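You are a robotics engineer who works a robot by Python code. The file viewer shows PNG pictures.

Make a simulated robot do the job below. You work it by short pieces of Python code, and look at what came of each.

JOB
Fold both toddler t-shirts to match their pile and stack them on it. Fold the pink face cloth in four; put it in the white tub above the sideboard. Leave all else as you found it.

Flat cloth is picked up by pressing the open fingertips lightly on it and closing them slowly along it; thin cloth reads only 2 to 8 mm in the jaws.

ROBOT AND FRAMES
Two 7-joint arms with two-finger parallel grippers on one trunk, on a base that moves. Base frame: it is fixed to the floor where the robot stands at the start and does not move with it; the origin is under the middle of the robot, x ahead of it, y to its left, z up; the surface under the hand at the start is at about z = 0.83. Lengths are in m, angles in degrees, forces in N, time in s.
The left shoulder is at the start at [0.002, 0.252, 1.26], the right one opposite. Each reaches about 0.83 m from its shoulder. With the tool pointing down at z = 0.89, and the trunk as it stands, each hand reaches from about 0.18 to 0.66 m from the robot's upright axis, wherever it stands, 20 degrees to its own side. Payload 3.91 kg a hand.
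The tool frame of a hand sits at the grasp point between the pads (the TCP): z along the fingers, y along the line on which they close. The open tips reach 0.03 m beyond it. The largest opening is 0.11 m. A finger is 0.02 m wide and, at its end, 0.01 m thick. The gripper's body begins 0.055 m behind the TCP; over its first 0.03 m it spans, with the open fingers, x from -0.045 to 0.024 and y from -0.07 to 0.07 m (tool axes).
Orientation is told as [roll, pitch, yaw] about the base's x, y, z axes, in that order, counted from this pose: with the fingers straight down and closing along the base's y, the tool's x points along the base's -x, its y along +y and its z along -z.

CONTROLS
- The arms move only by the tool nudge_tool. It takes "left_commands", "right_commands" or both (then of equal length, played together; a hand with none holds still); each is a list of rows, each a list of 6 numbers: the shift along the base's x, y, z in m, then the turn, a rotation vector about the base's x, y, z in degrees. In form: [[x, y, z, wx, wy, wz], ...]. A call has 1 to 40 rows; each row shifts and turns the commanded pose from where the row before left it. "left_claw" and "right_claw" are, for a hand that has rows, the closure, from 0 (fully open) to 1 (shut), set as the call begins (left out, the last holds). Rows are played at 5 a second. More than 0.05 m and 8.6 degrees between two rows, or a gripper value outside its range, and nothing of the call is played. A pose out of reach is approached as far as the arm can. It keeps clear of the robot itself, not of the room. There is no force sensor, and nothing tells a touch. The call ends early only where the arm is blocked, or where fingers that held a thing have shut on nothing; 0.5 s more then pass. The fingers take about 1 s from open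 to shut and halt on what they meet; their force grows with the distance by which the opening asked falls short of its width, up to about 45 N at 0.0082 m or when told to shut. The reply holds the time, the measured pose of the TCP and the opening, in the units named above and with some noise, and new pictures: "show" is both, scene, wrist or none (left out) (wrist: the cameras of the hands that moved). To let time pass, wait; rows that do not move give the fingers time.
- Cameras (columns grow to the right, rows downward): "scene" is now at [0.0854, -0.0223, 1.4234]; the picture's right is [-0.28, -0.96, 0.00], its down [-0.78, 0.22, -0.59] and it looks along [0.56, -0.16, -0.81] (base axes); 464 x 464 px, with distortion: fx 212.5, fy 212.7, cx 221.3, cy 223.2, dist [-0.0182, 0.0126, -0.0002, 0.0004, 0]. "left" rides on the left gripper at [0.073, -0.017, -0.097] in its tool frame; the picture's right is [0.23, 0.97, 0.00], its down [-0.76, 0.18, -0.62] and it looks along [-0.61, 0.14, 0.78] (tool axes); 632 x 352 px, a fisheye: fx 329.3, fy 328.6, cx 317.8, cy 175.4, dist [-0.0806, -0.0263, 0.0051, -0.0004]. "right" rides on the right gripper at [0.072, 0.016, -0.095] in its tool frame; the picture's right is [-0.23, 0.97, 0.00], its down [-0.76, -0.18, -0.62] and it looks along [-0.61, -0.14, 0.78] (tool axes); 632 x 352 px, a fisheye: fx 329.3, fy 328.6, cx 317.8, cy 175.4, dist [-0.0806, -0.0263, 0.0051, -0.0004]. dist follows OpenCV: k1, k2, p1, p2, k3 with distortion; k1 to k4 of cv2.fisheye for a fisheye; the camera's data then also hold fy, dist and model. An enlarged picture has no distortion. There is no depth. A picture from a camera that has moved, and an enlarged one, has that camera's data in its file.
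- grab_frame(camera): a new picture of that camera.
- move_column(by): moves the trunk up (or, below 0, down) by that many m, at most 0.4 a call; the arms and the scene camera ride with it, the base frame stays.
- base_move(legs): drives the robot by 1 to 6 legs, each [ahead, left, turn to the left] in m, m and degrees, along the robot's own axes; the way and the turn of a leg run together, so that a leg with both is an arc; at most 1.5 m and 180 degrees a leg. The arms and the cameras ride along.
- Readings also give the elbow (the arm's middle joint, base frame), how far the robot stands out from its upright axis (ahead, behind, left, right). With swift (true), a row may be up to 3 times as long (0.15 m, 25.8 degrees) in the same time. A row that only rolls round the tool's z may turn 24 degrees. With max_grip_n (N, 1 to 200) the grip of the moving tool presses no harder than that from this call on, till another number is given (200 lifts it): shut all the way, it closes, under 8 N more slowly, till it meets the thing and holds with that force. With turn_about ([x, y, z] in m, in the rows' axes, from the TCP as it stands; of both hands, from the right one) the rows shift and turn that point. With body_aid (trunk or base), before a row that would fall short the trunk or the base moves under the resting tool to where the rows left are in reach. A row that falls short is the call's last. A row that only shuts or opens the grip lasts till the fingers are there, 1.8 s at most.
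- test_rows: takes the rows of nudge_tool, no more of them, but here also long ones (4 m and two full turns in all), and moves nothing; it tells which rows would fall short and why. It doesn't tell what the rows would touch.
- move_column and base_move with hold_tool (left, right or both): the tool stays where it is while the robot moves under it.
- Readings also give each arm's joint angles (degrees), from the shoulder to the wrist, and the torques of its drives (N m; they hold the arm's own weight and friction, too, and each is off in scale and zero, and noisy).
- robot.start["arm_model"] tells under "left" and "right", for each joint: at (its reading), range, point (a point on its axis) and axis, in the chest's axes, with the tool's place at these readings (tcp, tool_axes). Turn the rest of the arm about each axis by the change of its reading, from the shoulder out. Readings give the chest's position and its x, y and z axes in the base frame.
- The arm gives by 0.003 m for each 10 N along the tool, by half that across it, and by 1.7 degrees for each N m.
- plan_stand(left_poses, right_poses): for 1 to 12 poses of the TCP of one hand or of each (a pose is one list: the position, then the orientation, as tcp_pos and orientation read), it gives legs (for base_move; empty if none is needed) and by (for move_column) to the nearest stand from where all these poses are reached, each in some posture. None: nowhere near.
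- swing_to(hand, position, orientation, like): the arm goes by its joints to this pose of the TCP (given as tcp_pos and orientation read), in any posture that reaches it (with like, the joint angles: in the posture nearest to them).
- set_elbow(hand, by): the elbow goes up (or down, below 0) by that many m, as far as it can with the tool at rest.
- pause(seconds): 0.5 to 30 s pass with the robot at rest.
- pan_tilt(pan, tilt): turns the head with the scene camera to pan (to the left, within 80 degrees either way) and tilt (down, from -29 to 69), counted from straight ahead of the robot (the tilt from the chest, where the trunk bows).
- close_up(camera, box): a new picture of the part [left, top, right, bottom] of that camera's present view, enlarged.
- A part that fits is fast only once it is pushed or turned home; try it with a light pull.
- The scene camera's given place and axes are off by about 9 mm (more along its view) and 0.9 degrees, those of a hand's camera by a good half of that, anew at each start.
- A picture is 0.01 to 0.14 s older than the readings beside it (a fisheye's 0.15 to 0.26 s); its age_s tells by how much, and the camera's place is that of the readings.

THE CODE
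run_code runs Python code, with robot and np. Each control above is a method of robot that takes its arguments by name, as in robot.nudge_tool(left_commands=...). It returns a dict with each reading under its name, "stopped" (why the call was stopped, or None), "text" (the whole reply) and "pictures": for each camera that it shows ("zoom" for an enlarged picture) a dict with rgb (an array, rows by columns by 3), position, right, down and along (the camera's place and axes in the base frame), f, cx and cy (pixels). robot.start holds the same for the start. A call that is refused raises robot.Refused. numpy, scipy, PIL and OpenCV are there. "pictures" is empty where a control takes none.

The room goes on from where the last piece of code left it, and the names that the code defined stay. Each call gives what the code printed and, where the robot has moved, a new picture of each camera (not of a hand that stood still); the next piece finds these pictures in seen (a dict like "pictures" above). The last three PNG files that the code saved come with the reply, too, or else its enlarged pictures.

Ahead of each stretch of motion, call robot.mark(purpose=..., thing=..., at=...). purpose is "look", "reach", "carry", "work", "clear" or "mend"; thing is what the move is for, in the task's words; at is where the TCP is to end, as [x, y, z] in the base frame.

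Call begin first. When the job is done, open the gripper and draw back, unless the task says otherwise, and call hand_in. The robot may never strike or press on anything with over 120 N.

Request:
begin()

```text
The code runs in /workdir/runs/start0.
time: 0.0
left_tcp_pos: [0.5324, 0.1838, 1.0419]
left_orientation: [-0.3, -0.1, -0.1]
left_opening: 0.1101
left_joint angles: [87.5, 29.7, -79.7, 78.3, 81.0, -93.5, 47.4]
left_joint torques: [20.59, 0.62, 7.26, -0.39, -0.06, 0.12, -0.06]
left_elbow: [0.303, 0.391, 1.216]
right_tcp_pos: [0.3311, -0.156, 0.9621]
right_orientation: [0.3, -0.3, 0.1]
right_opening: 0.1101
right_joint angles: [121.9, 24.3, -141.3, 123.2, 89.2, -44.4, 88.6]
right_joint torques: [16.19, -1.84, 6.1, 0.2, 0.0, -0.36, -0.15]
right_elbow: [0.294, -0.372, 1.371]
trunk travel left (down, up): [-0.514, 0.0]
robot x, y, heading: [-0.0034, 0.0006, -0.3]
stands out: [0.58, 0.28, 0.47, 0.45]
chest position: [-0.0175, -0.0001, 1.2627]
chest axes: [[0.9929, 0.0001, -0.1193], [-0.0001, 1.0, 0.0], [0.1193, 0.0, 0.9929]]
head pan, tilt: [-16.1, 54.1]
at 0 s; pictures: scene, right, left
```

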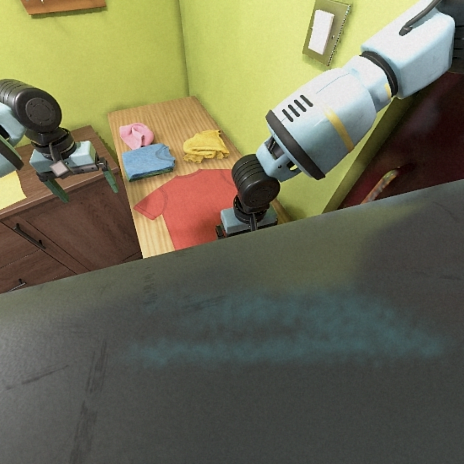

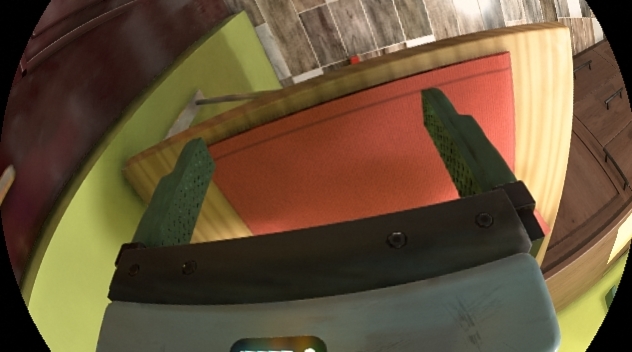

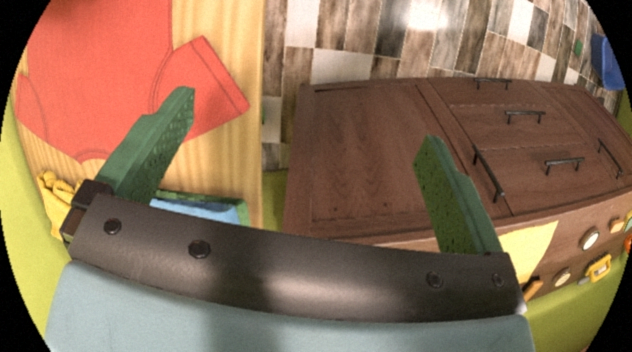

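```python
print(robot.start.keys())
print(robot.start['text'] if 'text' in robot.start else '')
for k,v in robot.start['pictures'].items():
    print(k,{a:(b if a!='rgb' else b.shape) for a,b in v.items()})
print(robot.start['arm_model'])
r=robot.close_up(camera='scene',box=[100,90,280,270])
print(r['text'])
print({a:(b if a!='rgb' else b.shape) for a,b in r['pictures']['zoom'].items()})
```

```text
dict_keys(['stopped', 'text', 'time', 'left_tcp_pos', 'left_orientation', 'left_opening', 'left_joint angles', 'left_joint torques', 'left_elbow', 'right_tcp_pos', 'right_orientation', 'right_opening', 'right_joint angles', 'right_joint torques', 'right_elbow', 'trunk travel left (down, up)', 'robot x, y, heading', 'stands out', 'chest position', 'chest axes', 'head pan, tilt', 'pictures', 'arm_model'])
time: 0.0
left_tcp_pos: [0.5324, 0.1838, 1.0419]
left_orientation: [-0.3, -0.1, -0.1]
left_opening: 0.1101
left_joint angles: [87.5, 29.7, -79.7, 78.3, 81.0, -93.5, 47.4]
left_joint torques: [20.59, 0.62, 7.26, -0.39, -0.06, 0.12, -0.06]
left_elbow: [0.303, 0.391, 1.216]
right_tcp_pos: [0.3311, -0.156, 0.9621]
right_orientation: [0.3, -0.3, 0.1]
right_opening: 0.1101
right_joint angles: [121.9, 24.3, -141.3, 123.2, 89.2, -44.4, 88.6]
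right_joint torques: [16.19, -1.84, 6.1, 0.2, 0.0, -0.36, -0.15]
right_elbow: [0.294, -0.372, 1.371]
trunk travel left (down, up): [-0.514, 0.0]
robot x, y, heading: [-0.0034, 0.0006, -0.3]
stands out: [0.58, 0.28, 0.47, 0.45]
chest position: [-0.0175, -0.0001, 1.2627]
chest axes: [[0.9929, 0.0001, -0.1193], [-0.0001, 1.0, 0.0], [0.1193, 0.0, 0.9929]]
head pan, tilt: [-16.1, 54.1]
scene {'position': array([ 0.0854, -0.0223,  1.4234]), 'right': array([-0.2775, -0.9607,  0.    ]), 'down': array([-0.7784,  0.2249, -0.5861]), 'along': array([ 0.5631, -0.1627, -0.8102]), 'f': 212.5, 'cx': 221.3, 'cy': 223.2, 'fy': 212.7, 'dist': array([-0.0182,  0.0126, -0.0002,  0.0004,  0.    ]), 'model': 'radial', 'age_s': 0.026, 'rgb': (464, 464, 3)}
right {'position': array([ 0.2587, -0.1402,  1.0578]), 'right': array([0.2263, 0.974 , 0.0071]), 'down': array([ 0.7586, -0.1808,  0.626 ]), 'along': array([ 0.611 , -0.1363, -0.7798]), 'f': 329.3, 'cx': 317.8, 'cy': 175.4, 'fy': 328.6, 'dist': array([-0.0806, -0.0263,  0.0051, -0.0004]), 'model': 'fisheye', 'age_s': 0.153, 'rgb': (352, 632, 3)}
left {'position': array([0.4588, 0.1681, 1.1387]), 'right': array([-0.2235,  0.9747, -0.0044]), 'down': array([0.7611, 0.1775, 0.6239]), 'along': array([ 0.6089,  0.1361, -0.7815]), 'f': 329.3, 'cx': 317.8, 'cy': 175.4, 'fy': 328.6, 'dist': array([-0.0806, -0.0263,  0.0051, -0.0004]), 'model': 'fisheye', 'age_s': 0.24, 'rgb': (352, 632, 3)}
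{'left': {'at': [87.53, 29.71, -79.74, 78.29, 81.01, -93.47, 47.41], 'range': [[-66.0, 170.0], [-23.0, 147.0], [-147.0, 147.0], [2.0, 144.0], [-164.0, 164.0], [-115.0, 115.0], [-172.0, 172.0]], 'point': [[0.02, 0.182, 0.0], [0.02, 0.252, 0.0], [0.1066, 0.3015, -0.0037], [0.3236, 0.3913, -0.0078], [0.4111, 0.3387, 0.0045], [0.5491, 0.1849, 0.035], [0.5558, 0.1846, -0.0195]], 'axis': [[0.0, -1.0, 0.0], [0.0431, 0.0, 0.9991], [-0.8678, -0.4955, 0.0375], [0.0457, -0.1547, -0.9869], [-0.6607, 0.7363, -0.1461], [-0.7329, -0.6748, -0.0864], [-0.1219, 0.0053, 0.9925]], 'slides': [False, False, False, False, False, False, False], 'tcp': [0.5722, 0.1839, -0.1535], 'tool_axes': [[-0.9925, 0.0027, -0.1219], [0.0033, 1.0, -0.0049], [0.1219, -0.0053, -0.9925]]}, 'right': {'at': [121.9, 24.34, -141.25, 123.21, 89.17, -44.38, 88.61], 'range': [[-66.0, 170.0], [-23.0, 147.0], [-147.0, 147.0], [2.0, 144.0], [-164.0, 164.0], [-115.0, 115.0], [-172.0, 172.0]], 'point': [[0.02, -0.182, 0.0], [0.02, -0.252, 0.0], [0.0972, -0.2931, 0.0481], [0.2964, -0.372, 0.1445], [0.3364, -0.3039, 0.0788], [0.3582, -0.1571, -0.0682], [0.3651, -0.1568, -0.1228]], 'axis': [[0.0, -1.0, 0.0], [0.5285, 0.0, -0.8489], [0.7735, -0.4121, 0.4815], [-0.0579, 0.7106, 0.7012], [0.1044, 0.7029, -0.7036], [0.9919, -0.0222, 0.125], [0.1251, 0.005, -0.9921]], 'slides': [False, False, False, False, False, False, False], 'tcp': [0.382, -0.1561, -0.2567], 'tool_axes': [[-0.9921, -0.002, -0.1252], [-0.0026, 1.0, 0.0047], [0.1251, 0.005, -0.9921]]}}
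2.56 times; it has an f, cx and cy of its own
{'position': array([ 0.0854, -0.0223,  1.4234]), 'right': array([-0.2775, -0.9607,  0.    ]), 'down': array([-0.7784,  0.2249, -0.5861]), 'along': array([ 0.5631, -0.1627, -0.8102]), 'f': 544.3, 'cx': 312.9, 'cy': 343.2, 'age_s': 0.026, 'rgb': (464, 464, 3)}
at 0 s; pictures: 002_zoom.png
```

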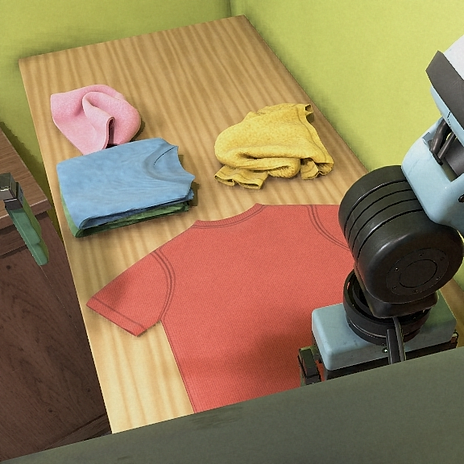

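```python
from PIL import Image
import cv2
def save(p,name,scale=1):
    im=Image.fromarray(p['rgb'] if isinstance(p,dict) else p)
    if scale!=1: im=im.resize((int(im.width*scale),int(im.height*scale)),Image.LANCZOS)
    im.save(name)
S0=robot.start['pictures']
Z0=r['pictures']['zoom']
Z1=robot.close_up(camera='scene',box=[110,115,188,193])['pictures']['zoom']
Z2=robot.close_up(camera='scene',box=[170,110,248,188])['pictures']['zoom']
save(Z1,'a.png',2);save(Z2,'b.png',2)
robot.mark(purpose='look',thing='white tub above the sideboard',at=[0.53,0.18,1.04])
r=robot.pan_tilt(pan=30,tilt=20)
print(r['text'])
S1=r['pictures']['scene']
save(S1,'c.png',2)
```

```text
time: 1.5
left_tcp_pos: [0.5324, 0.1838, 1.0419]
left_orientation: [-0.3, -0.1, -0.2]
left_opening: 0.1101
left_joint angles: [87.5, 29.7, -79.7, 78.3, 81.0, -93.5, 47.4]
left_joint torques: [21.13, 1.22, 7.33, -0.42, -0.04, 0.16, 0.03]
left_elbow: [0.303, 0.391, 1.216]
right_tcp_pos: [0.3311, -0.1559, 0.9621]
right_orientation: [0.3, -0.3, 0.1]
right_opening: 0.1101
right_joint angles: [121.9, 24.3, -141.3, 123.2, 89.2, -44.4, 88.6]
right_joint torques: [16.22, -1.39, 6.14, 0.1, -0.01, -0.4, -0.16]
right_elbow: [0.294, -0.372, 1.371]
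trunk travel left (down, up): [-0.514, 0.0]
robot x, y, heading: [-0.0034, 0.0006, -0.3]
stands out: [0.58, 0.28, 0.47, 0.45]
chest position: [-0.0175, -0.0001, 1.2627]
chest axes: [[0.9929, 0.0, -0.1193], [0.0, 1.0, 0.0], [0.1193, 0.0, 0.9929]]
head pan, tilt: [30.0, 20.1]
at 2 s; pictures: scene, a.png, b.png, c.png
```

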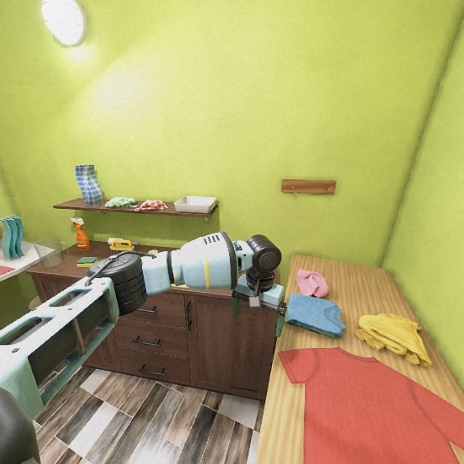

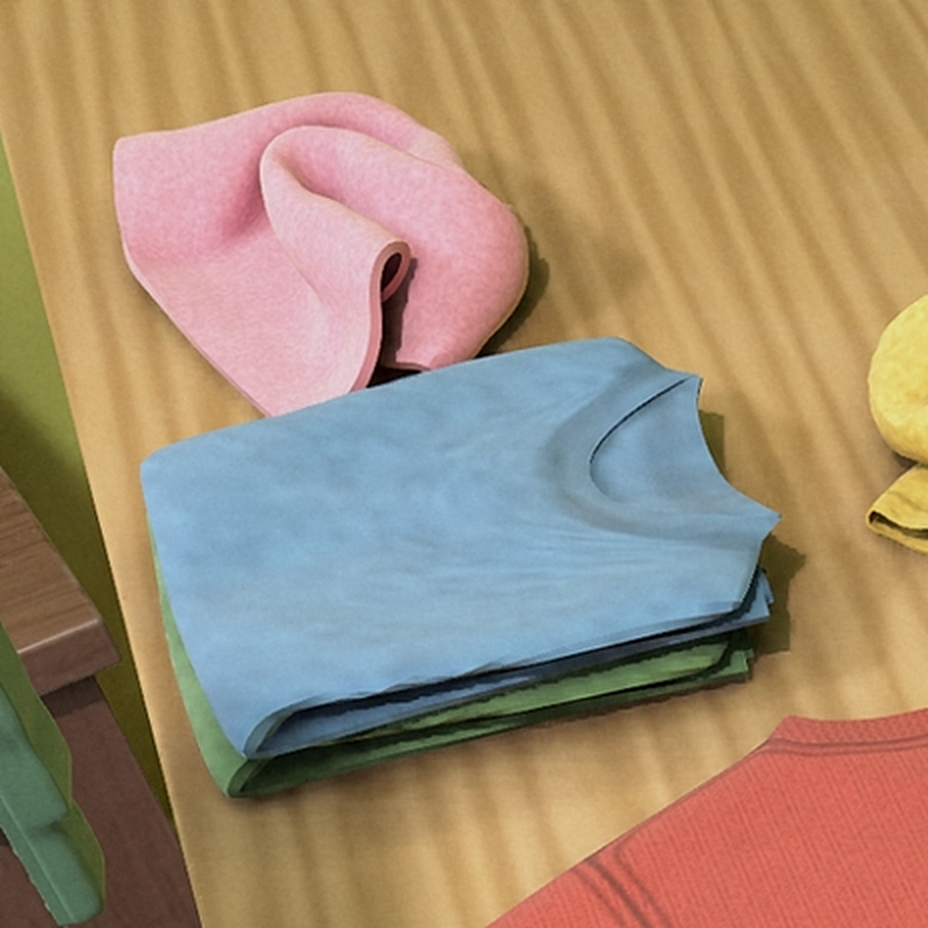

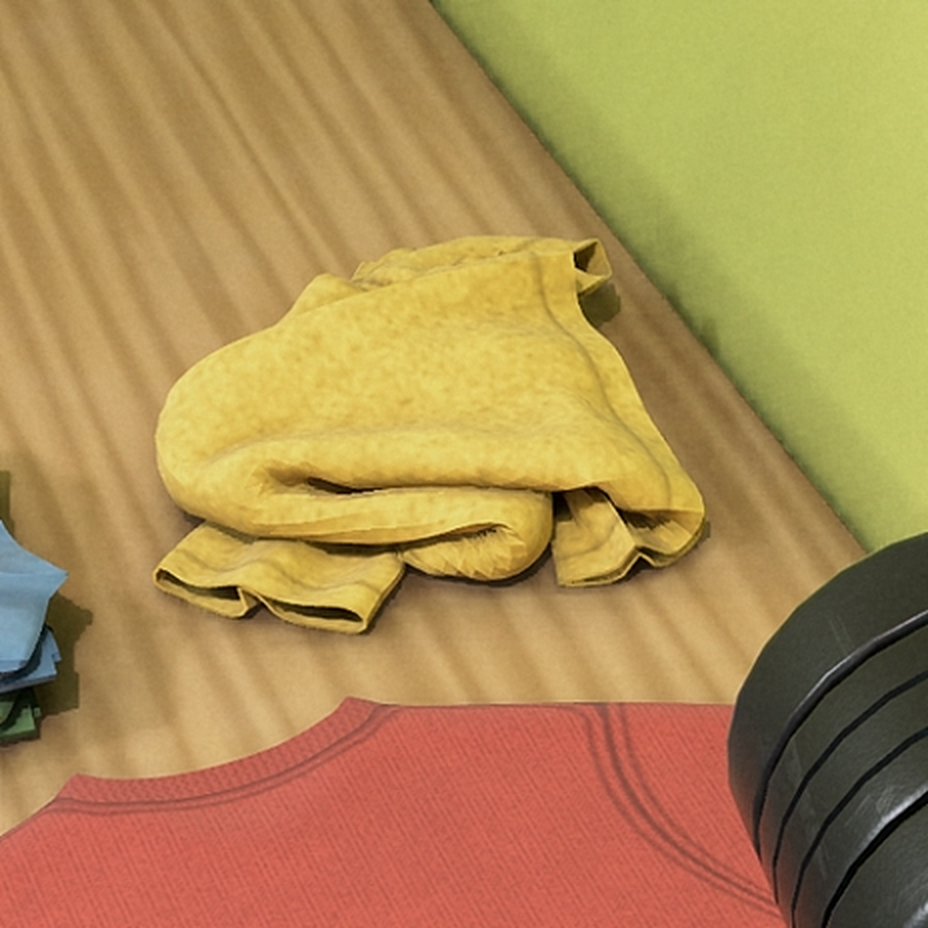

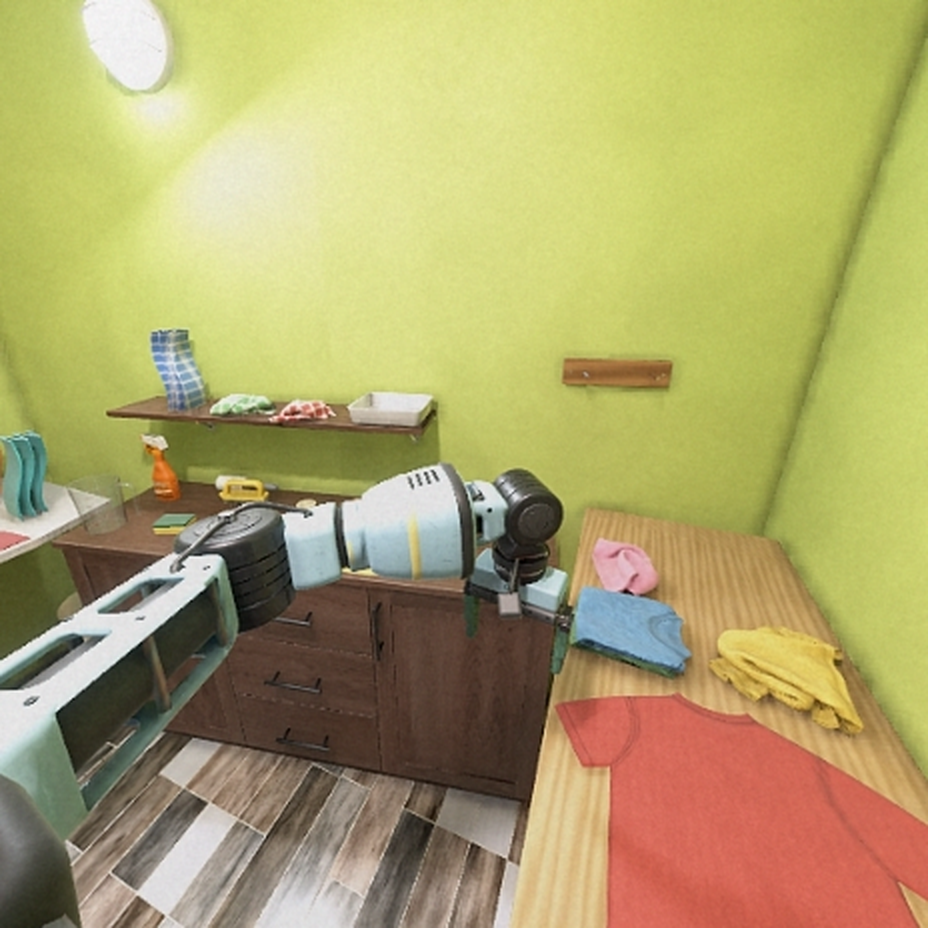

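```python
def proj(p,P):
    P=np.atleast_2d(np.asarray(P,float))
    d=P-p['position']
    x=d@p['right'];y=d@p['down'];z=d@p['along']
    m=p.get('model');fy=p.get('fy',p['f'])
    if m=='fisheye':
        r=np.hypot(x,y);th=np.arctan2(r,z);k=p['dist']
        td=th*(1+k[0]*th**2+k[1]*th**4+k[2]*th**6+k[3]*th**8)
        s=td/np.maximum(r,1e-9);u=x*s;v=y*s
        bad=th>1.25
    else:
        zz=np.maximum(z,1e-6);u=x/zz;v=y/zz;bad=z<=0.01
        if m=='radial':
            k1,k2,p1,p2,k3=p['dist'];r2=u*u+v*v;f=1+k1*r2+k2*r2**2+k3*r2**3
            u,v=u*f+2*p1*u*v+p2*(r2+2*u*u), v*f+p1*(r2+2*v*v)+2*p2*u*v
    o=np.stack([p['cx']+p['f']*u,p['cy']+fy*v],-1)
    o[bad]=-1e4
    return o
def ray(p,uv):
    uv=np.atleast_2d(np.asarray(uv,float));m=p.get('model');fy=p.get('fy',p['f'])
    u=(uv[:,0]-p['cx'])/p['f'];v=(uv[:,1]-p['cy'])/fy
    if m=='fisheye':
        td=np.hypot(u,v);th=td.copy();k=p['dist']
        for i in range(30):
            th=td/(1+k[0]*th**2+k[1]*th**4+k[2]*th**6+k[3]*th**8)
        s=np.sin(th)/np.maximum(td,1e-9);c=np.stack([u*s,v*s,np.cos(th)],-1)
    else:
        if m=='radial':
            K=np.eye(3);q=cv2.undistortPoints(np.stack([u,v],-1)[:,None],K,np.array(p['dist']))[:,0];u,v=q[:,0],q[:,1]
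        c=np.stack([u,v,np.ones_like(u)],-1)
    d=c@np.stack([p['right'],p['down'],p['along']])
    return d/np.linalg.norm(d,axis=1,keepdims=True)
def hit(p,uv,z=0.83):
    d=ray(p,uv);t=(z-p['position'][2])/d[:,2]
    return p['position']+d*t[:,None]
def tri(ps,uvs):
    A=np.zeros((3,3));b=np.zeros(3);ds=[]
    for p,uv in zip(ps,uvs):
        d=ray(p,uv)[0];M=np.eye(3)-np.outer(d,d);A+=M;b+=M@p['position'];ds.append(M)
    X=np.linalg.solve(A,b)
    return X,[round(float(np.linalg.norm(M@(X-p['position']))),4) for M,p in zip(ds,ps)]
def ortho(p,xr=(0.1,1.4),yr=(-0.6,0.3),z=0.83,res=0.0015,grid=0.1,name=None,marks=None):
    # up = +x, left = +y
    xs=np.arange(xr[1],xr[0],-res);ys=np.arange(yr[1],yr[0],-res)
    X,Y=np.meshgrid(xs,ys,indexing='ij')
    uv=proj(p,np.stack([X.ravel(),Y.ravel(),np.full(X.size,z)],-1)).astype(np.float32)
    im=cv2.remap(p['rgb'],uv[:,0].reshape(X.shape),uv[:,1].reshape(X.shape),cv2.INTER_CUBIC)
    im=np.ascontiguousarray(im)
    if grid:
        ov=im.copy()
        for x in np.arange(np.ceil(xr[0]/grid)*grid,xr[1],grid):
            i=int(round((xr[1]-x)/res));cv2.line(ov,(0,i),(im.shape[1],i),(255,255,255),1)
        for y in np.arange(np.ceil(yr[0]/grid)*grid,yr[1],grid):
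            j=int(round((yr[1]-y)/res));cv2.line(ov,(j,0),(j,im.shape[0]),(255,255,255),1)
        im=cv2.addWeighted(ov,0.35,im,0.65,0)
        for x in np.arange(np.ceil(xr[0]/grid)*grid,xr[1],grid):
            i=int(round((xr[1]-x)/res));cv2.putText(im,'%.2f'%x,(2,i-2),0,0.4,(0,255,255),1)
        for y in np.arange(np.ceil(yr[0]/grid)*grid,yr[1],grid):
            j=int(round((yr[1]-y)/res));cv2.putText(im,'%.2f'%y,(j+2,12),0,0.4,(0,255,255),1)
    if marks is not None:
        for m in marks:
            cv2.circle(im,(int(round((yr[1]-m[1])/res)),int(round((xr[1]-m[0])/res))),3,(0,0,255),-1)
    if name: save(im,name)
    return im
a=ortho(S0['scene']);b=ortho(S1)
save(np.hstack([a,b]),'a.png')
a=ortho(S0['right'],xr=(0.1,0.9),res=0.0015);b=ortho(S0['left'],xr=(0.1,0.9),res=0.0015)
save(np.hstack([a,b]),'b.png')
Z3=robot.close_up(camera='scene',box=[160,165,238,243])['pictures']['zoom'];save(Z3,'c.png',2)
```

```text
at 2 s; pictures: a.png, b.png, c.png
```

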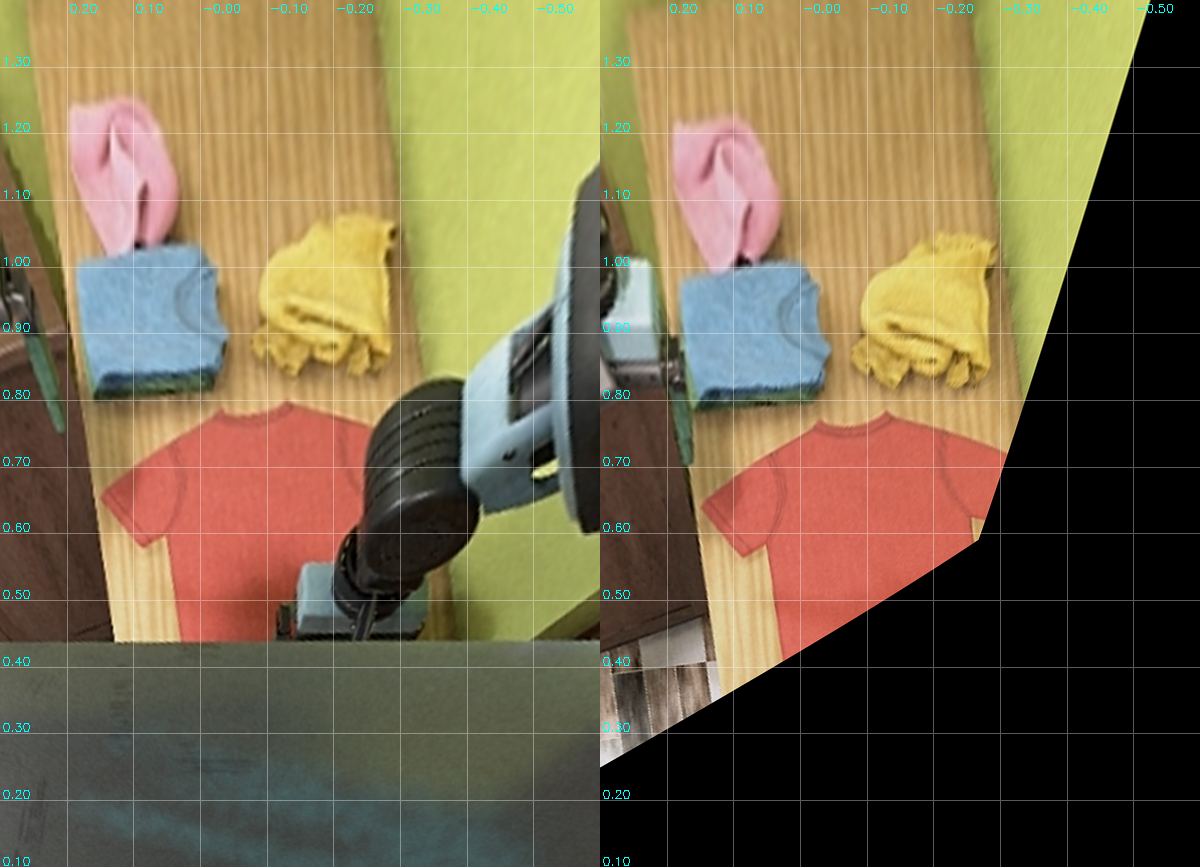

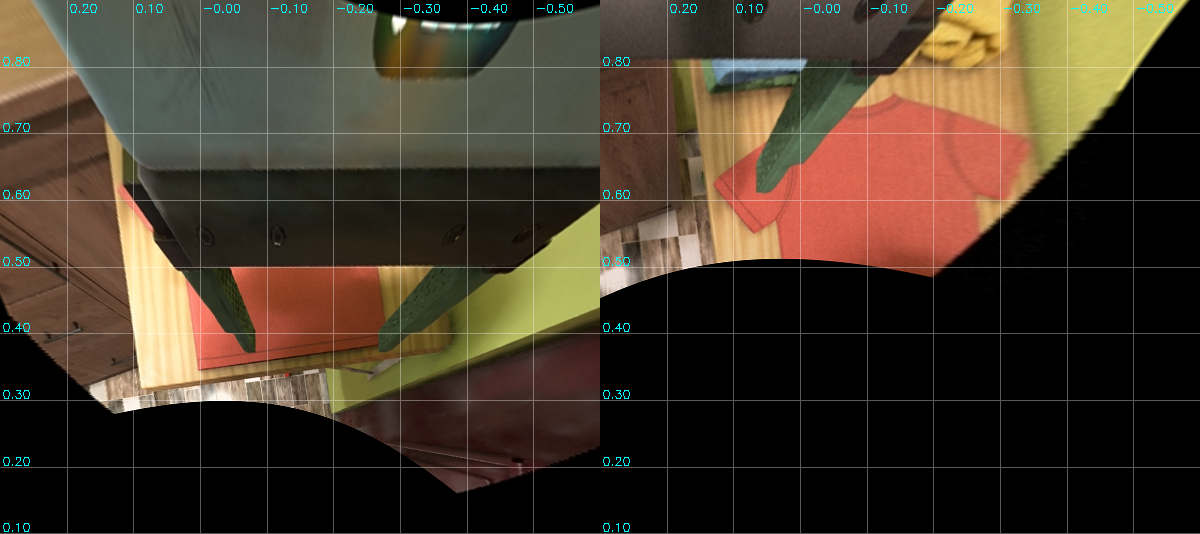

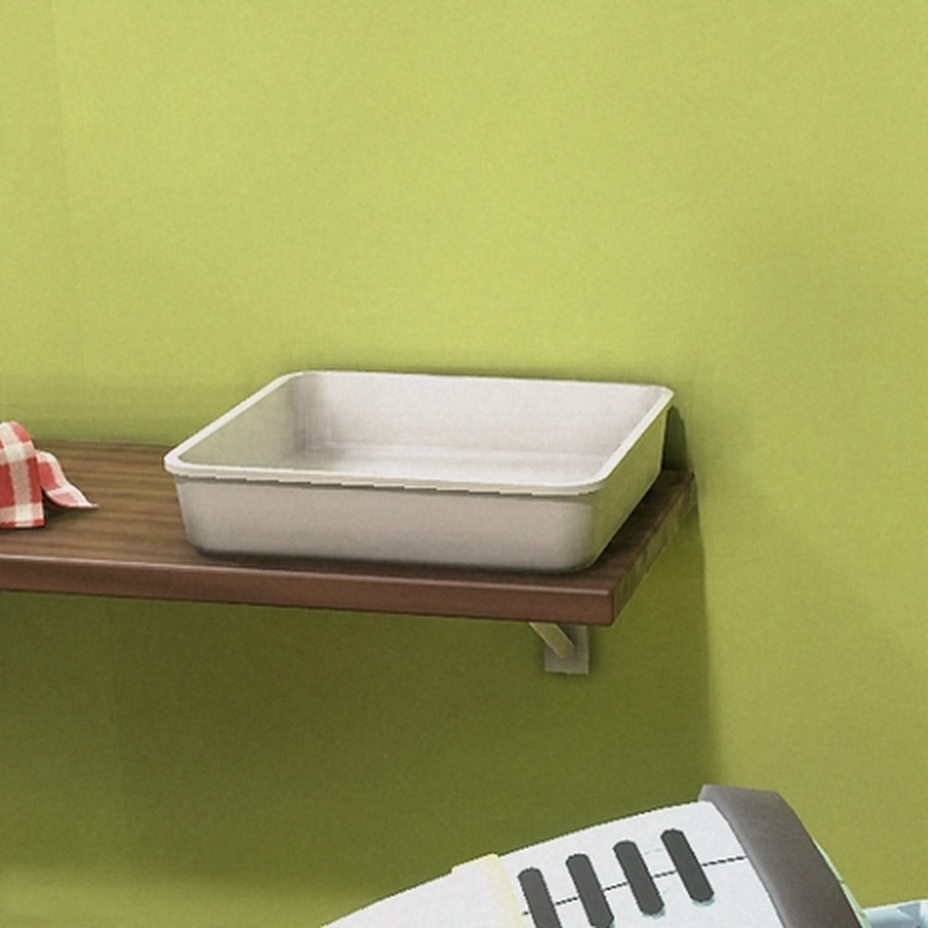

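```python
Z4=robot.close_up(camera='scene',box=[270,250,464,444])['pictures']['zoom']
Z5=robot.close_up(camera='scene',box=[70,240,290,460])['pictures']['zoom']
save(Z4,'a.png',2);save(Z5,'b.png',2)
robot.mark(purpose='look',thing='wall and door beside the table',at=[0.33,-0.156,0.96])
r=robot.pan_tilt(pan=-50,tilt=28)
S2=r['pictures']['scene'];save(S2,'c.png',2)
```

```text
at 3 s; pictures: scene, a.png, b.png, c.png
```

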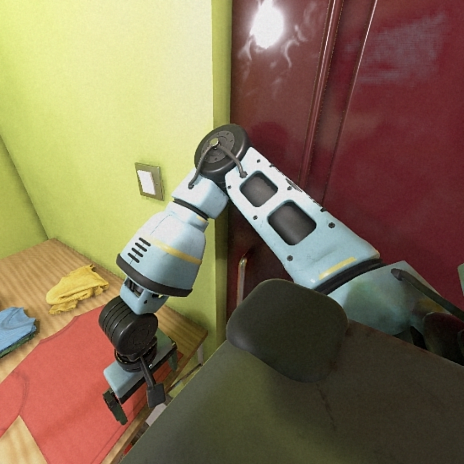

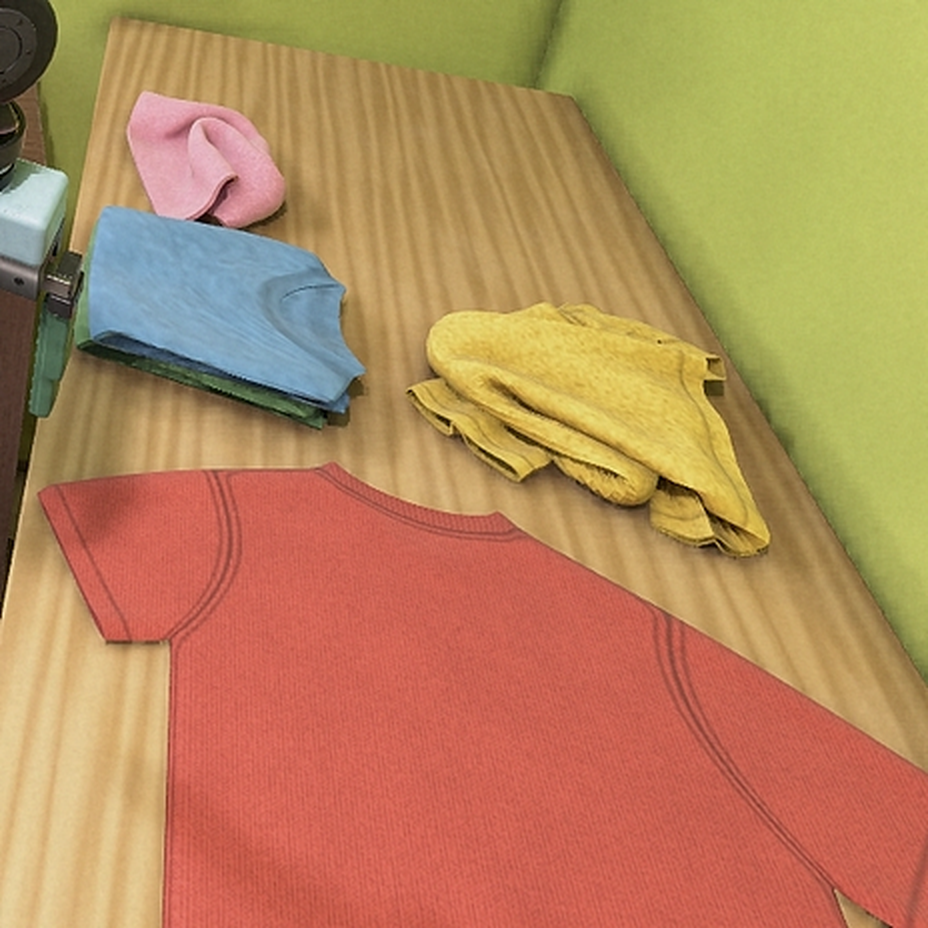

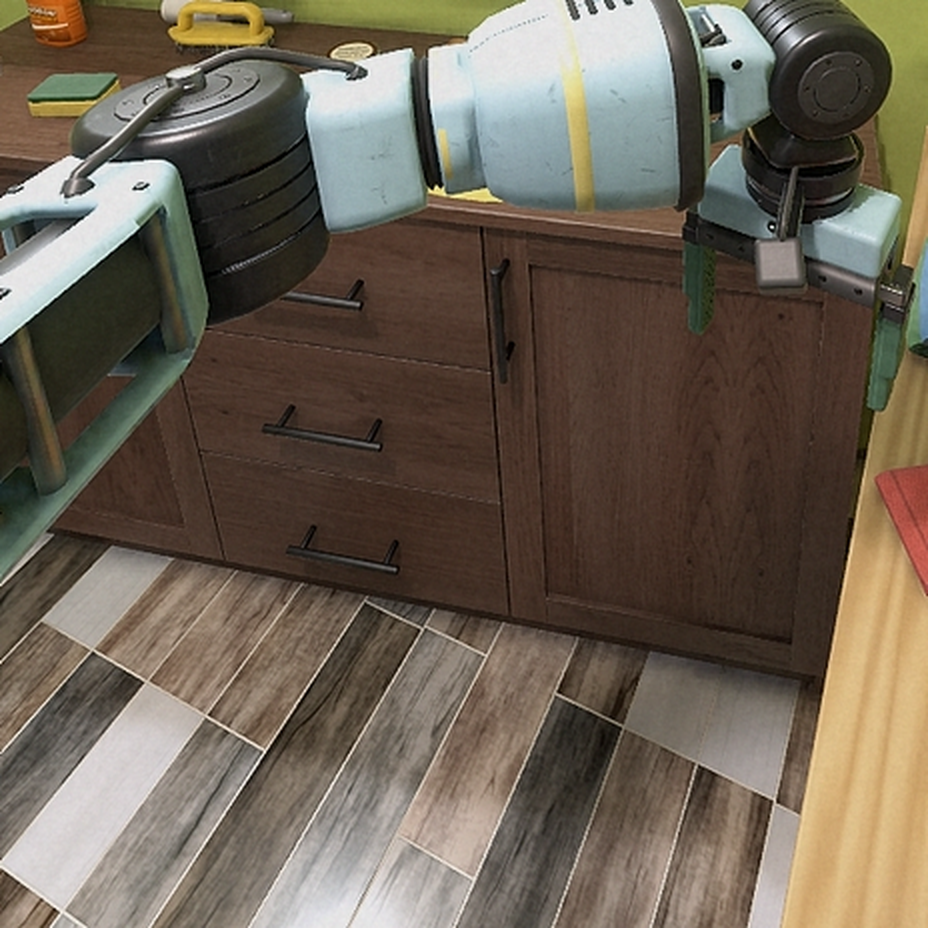

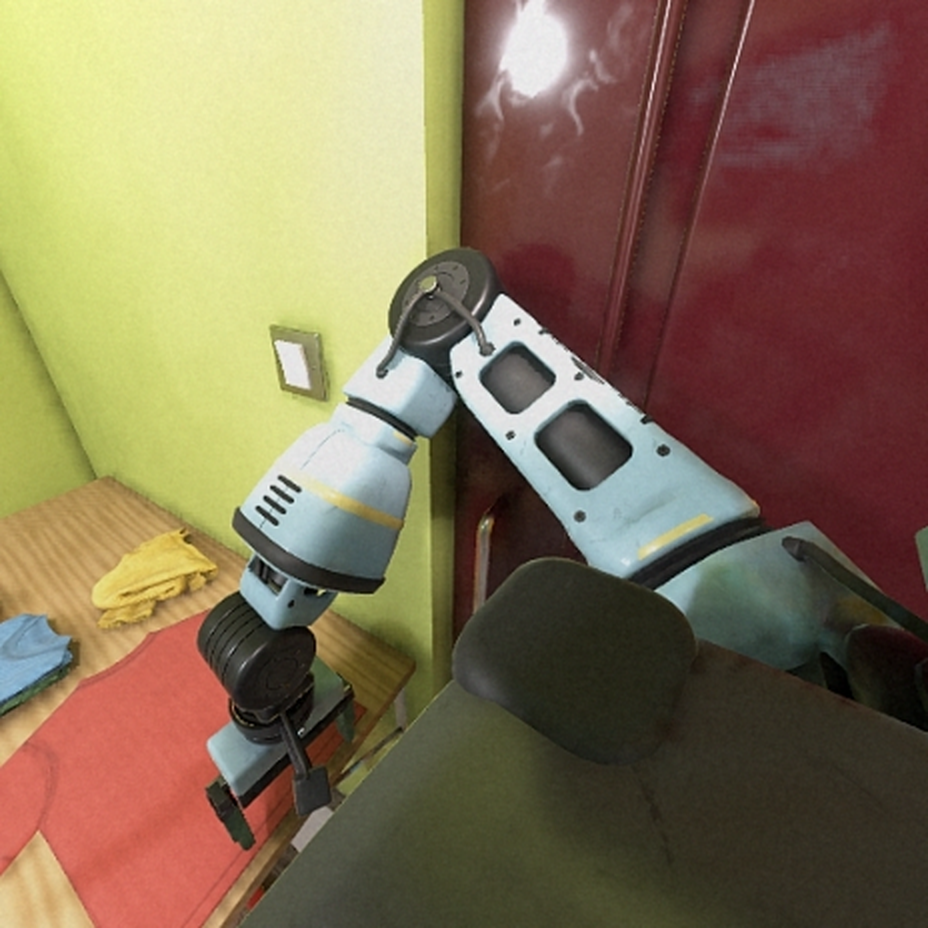

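```python
ZL=robot.close_up(camera='left',box=[0,0,330,260])['pictures']['zoom']
ZR=robot.close_up(camera='right',box=[300,0,632,200])['pictures']['zoom']
Z6=robot.close_up(camera='scene',box=[0,230,230,460])['pictures']['zoom']
for z in (ZL,ZR,Z6): print(z['rgb'].shape,z['f'],z['cx'],z['cy'],z['along'])
save(ZL,'a.png',2);save(ZR,'b.png',2);save(Z6,'c.png',2)
```

```text
(632, 632, 3) 147.4 315.8 315.8 [ 0.6088  0.1361 -0.7815]
(632, 632, 3) 275.2 41.7 589.9 [ 0.6109 -0.1363 -0.7798]
(464, 464, 3) 426.1 446.4 -12.9 [ 0.5683 -0.6763 -0.4687]
at 3 s; pictures: a.png, b.png, c.png
```

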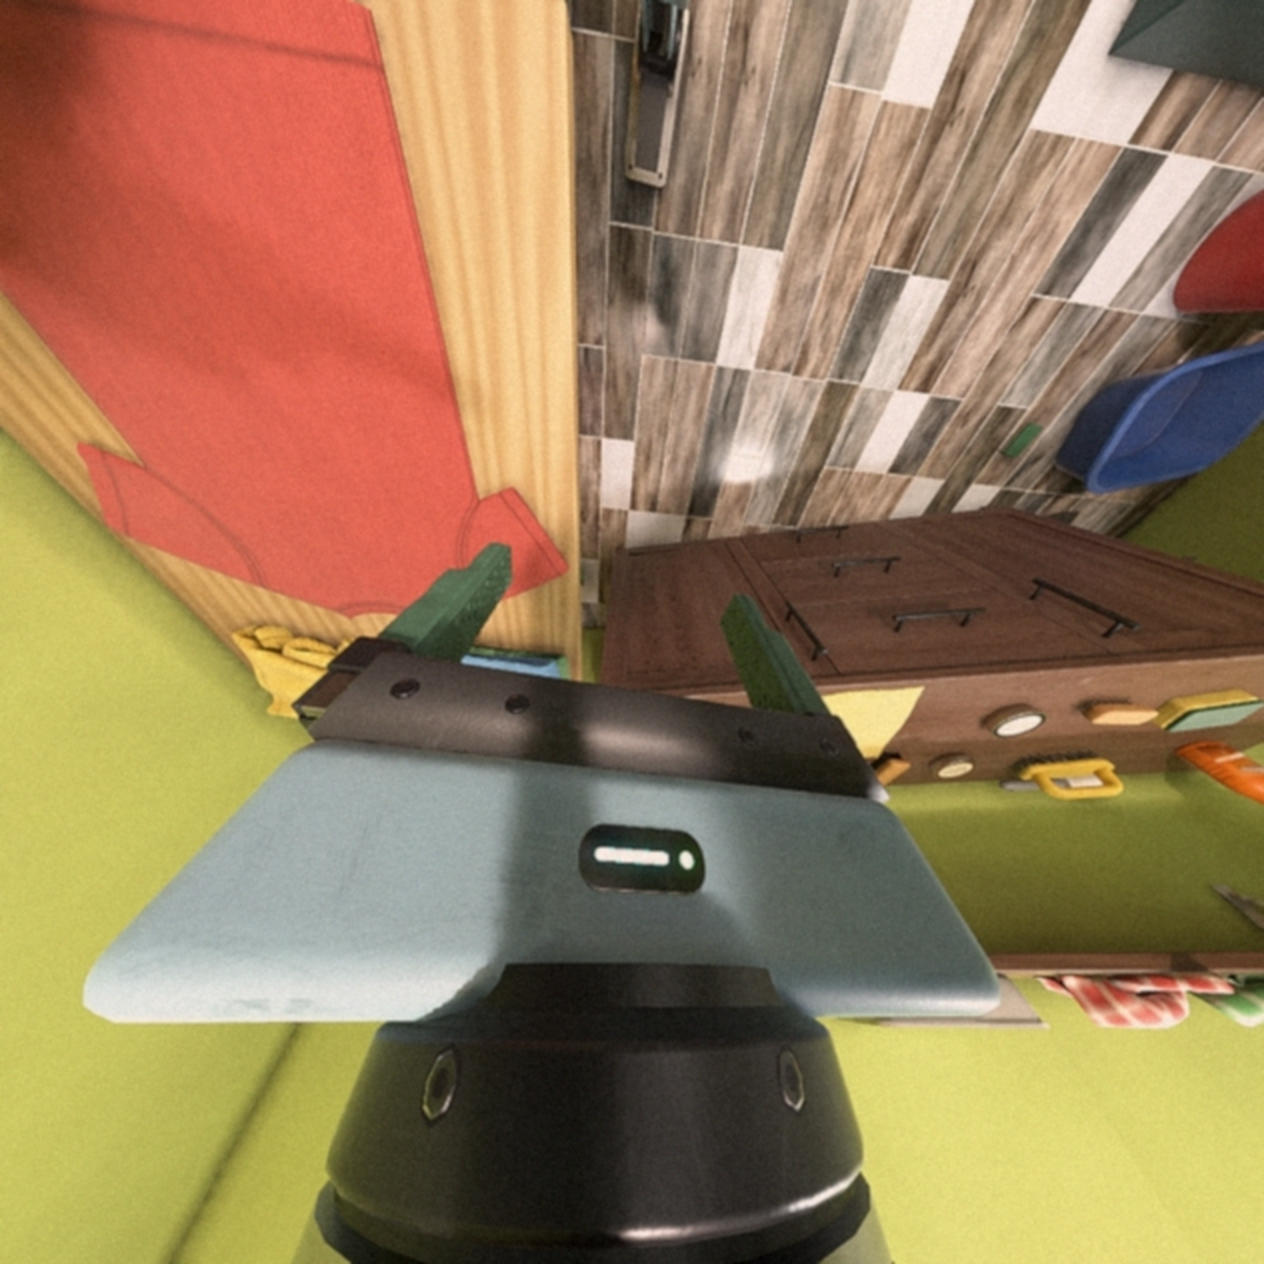

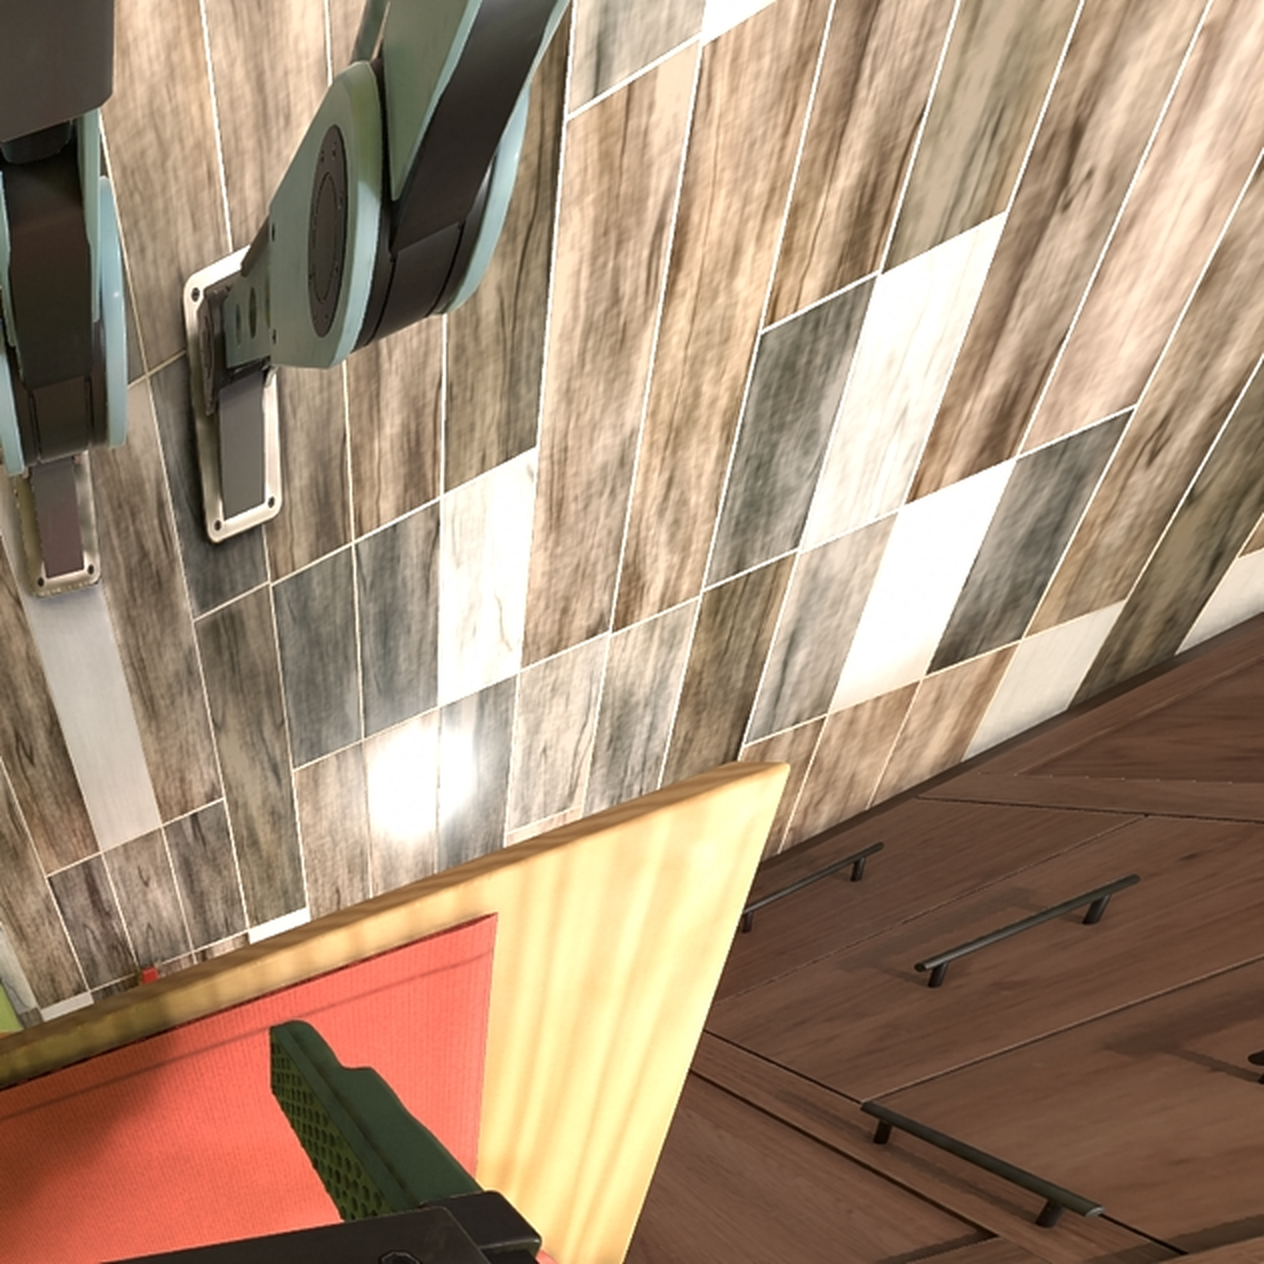

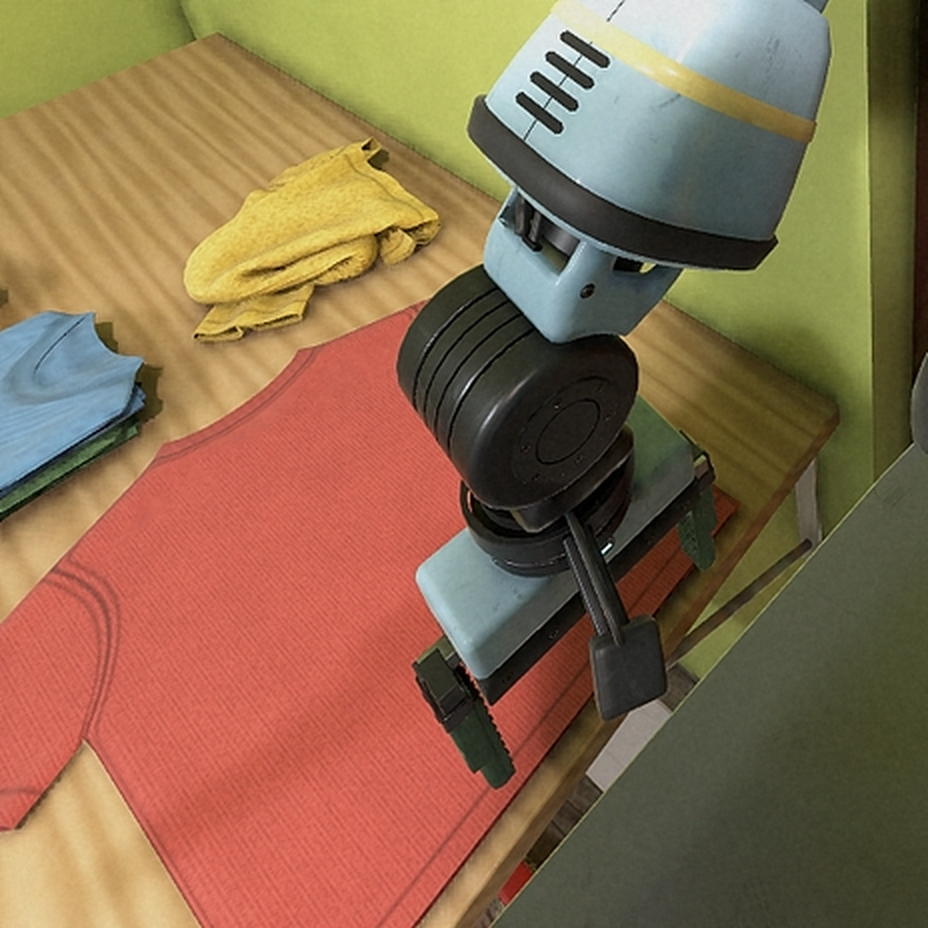

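```python
def h(u,v): return ((u+0.5)/2-0.5,(v+0.5)/2-0.5)
F={
'A':[(Z4,h(38,493)),(ZL,h(567,566)),(Z0,(86,304))],
'B':[(Z4,h(106,641)),(ZL,h(513,487)),(Z0,(138,336)),(Z6,h(17,829))],
'C':[(Z4,h(171,641)),(ZL,h(478,499)),(Z0,(161,321)),(Z6,h(86,740))],
'D':[(ZL,h(370,10)),(ZR,h(497,913))],
'F':[(Z4,h(836,888)),(ZL,h(146,467))],
'G':[(Z4,h(499,511)),(Z6,h(299,349)),(Z0,(256,203)),(ZL,h(340,613))],
'H':[(Z4,h(333,461)),(Z6,h(164,444)),(Z0,(197,220))],
}
np.set_printoptions(precision=4,suppress=True,linewidth=150)
for k,v in F.items():
    print(k,tri([a for a,b in v],[b for a,b in v]))
    for a,b in v: print('   ',hit(a,b,0.833)[0])
print('table corner',hit(ZR,h(787,766)), hit(ZL,h(568,5)))
print('left edge',hit(ZL,[h(569,20),h(575,300),h(580,600),h(581,670)]))
print('left edge scene',hit(Z4,[h(112,19),h(35,440),h(0,625)]))
print('right edge',hit(Z4,[h(574,97),h(928,680)]),hit(Z6,[h(218,33),h(836,405)]))
print('sideboard foot',hit(Z5,[h(45,533),h(510,620),h(820,680)],0))
print('sideboard foot L',hit(ZL,[h(625,549),h(1000,508)],0))
print('feet',hit(ZR,[h(210,542),h(278,515),h(185,280),h(33,597),h(102,585)],0))
print('stuff on floor',hit(ZL,[h(1110,55),h(1175,300),h(1058,462),h(1022,440)],0))
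a=ortho(ZL,xr=(0.2,0.9),yr=(-0.45,0.25),res=0.001);save(a,'a.png')
a=ortho(ZL,xr=(-0.6,1.4),yr=(-0.2,1.8),z=0,res=0.0025,grid=0.2);save(a,'b.png')
```

```text
A (array([0.5922, 0.1356, 0.8894]), [0.0045, 0.0012, 0.0053])
    [0.6365 0.1478 0.833 ]
    [0.6207 0.1286 0.833 ]
    [0.6503 0.148  0.833 ]
B (array([0.5437, 0.079 , 0.8615]), [0.0049, 0.0022, 0.0046, 0.0034])
    [0.5606 0.0844 0.833 ]
    [0.5501 0.071  0.833 ]
    [0.5729 0.0829 0.833 ]
    [0.5663 0.0828 0.833 ]
C (array([0.5621, 0.0473, 0.8609]), [0.0037, 0.0034, 0.0034, 0.0039])
    [0.5803 0.0503 0.833 ]
    [0.5689 0.0374 0.833 ]
    [0.5902 0.05   0.833 ]
    [0.587  0.0497 0.833 ]
D (array([0.3435, 0.0046, 0.8311]), [0.0023, 0.0023])
    [0.3422 0.0068 0.833 ]
    [0.3447 0.0021 0.833 ]
F (array([ 0.608 , -0.2485,  0.8447]), [0.0048, 0.0048])
    [ 0.6234 -0.2568  0.833 ]
    [ 0.6088 -0.2591  0.833 ]
G (array([ 0.7377, -0.1217,  0.8708]), [0.0045, 0.0083, 0.0077, 0.0167])
    [ 0.7808 -0.1288  0.833 ]
    [ 0.7906 -0.1302  0.833 ]
    [ 0.7952 -0.1299  0.833 ]
    [ 0.7508 -0.1464  0.833 ]
H (array([ 0.7622, -0.0298,  0.8439]), [0.0047, 0.0019, 0.0039])
    [ 0.7674 -0.0288  0.833 ]
    [ 0.7748 -0.0308  0.833 ]
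    [ 0.7811 -0.0302  0.833 ]
table corner [[0.3191 0.088  0.83  ]] [[0.318  0.1017 0.83  ]]
left edge [[0.3215 0.1025 0.83  ]
 [0.4161 0.1155 0.83  ]
 [0.6645 0.1479 0.83  ]
 [0.7873 0.1637 0.83  ]]
left edge scene [[1.3731 0.2591 0.83  ]
 [0.6801 0.1622 0.83  ]
 [0.5396 0.1433 0.83  ]]
right edge [[ 1.448  -0.2494  0.83  ]
 [ 0.7823 -0.339   0.83  ]] [[ 1.4615 -0.2491  0.83  ]
 [ 0.3991 -0.3926  0.83  ]]
sideboard foot [[0.5211 1.4631 0.    ]
 [0.8061 0.6929 0.    ]
 [0.968  0.248  0.    ]]
sideboard foot L [[0.9342 0.2426 0.    ]
 [0.469  1.5545 0.    ]]
feet [[ 0.106   0.0683  0.    ]
 [ 0.1026  0.1534  0.    ]
 [-0.0867  0.0584  0.    ]
 [ 0.1018 -0.1657  0.    ]
 [ 0.1118 -0.0739  0.    ]]
stuff on floor [[-0.2458  0.9436  0.    ]
 [-0.0451  1.4891  0.    ]
 [ 0.3066  1.5986  0.    ]
 [ 0.2843  1.4173  0.    ]]
at 3 s; pictures: a.png, b.png
```

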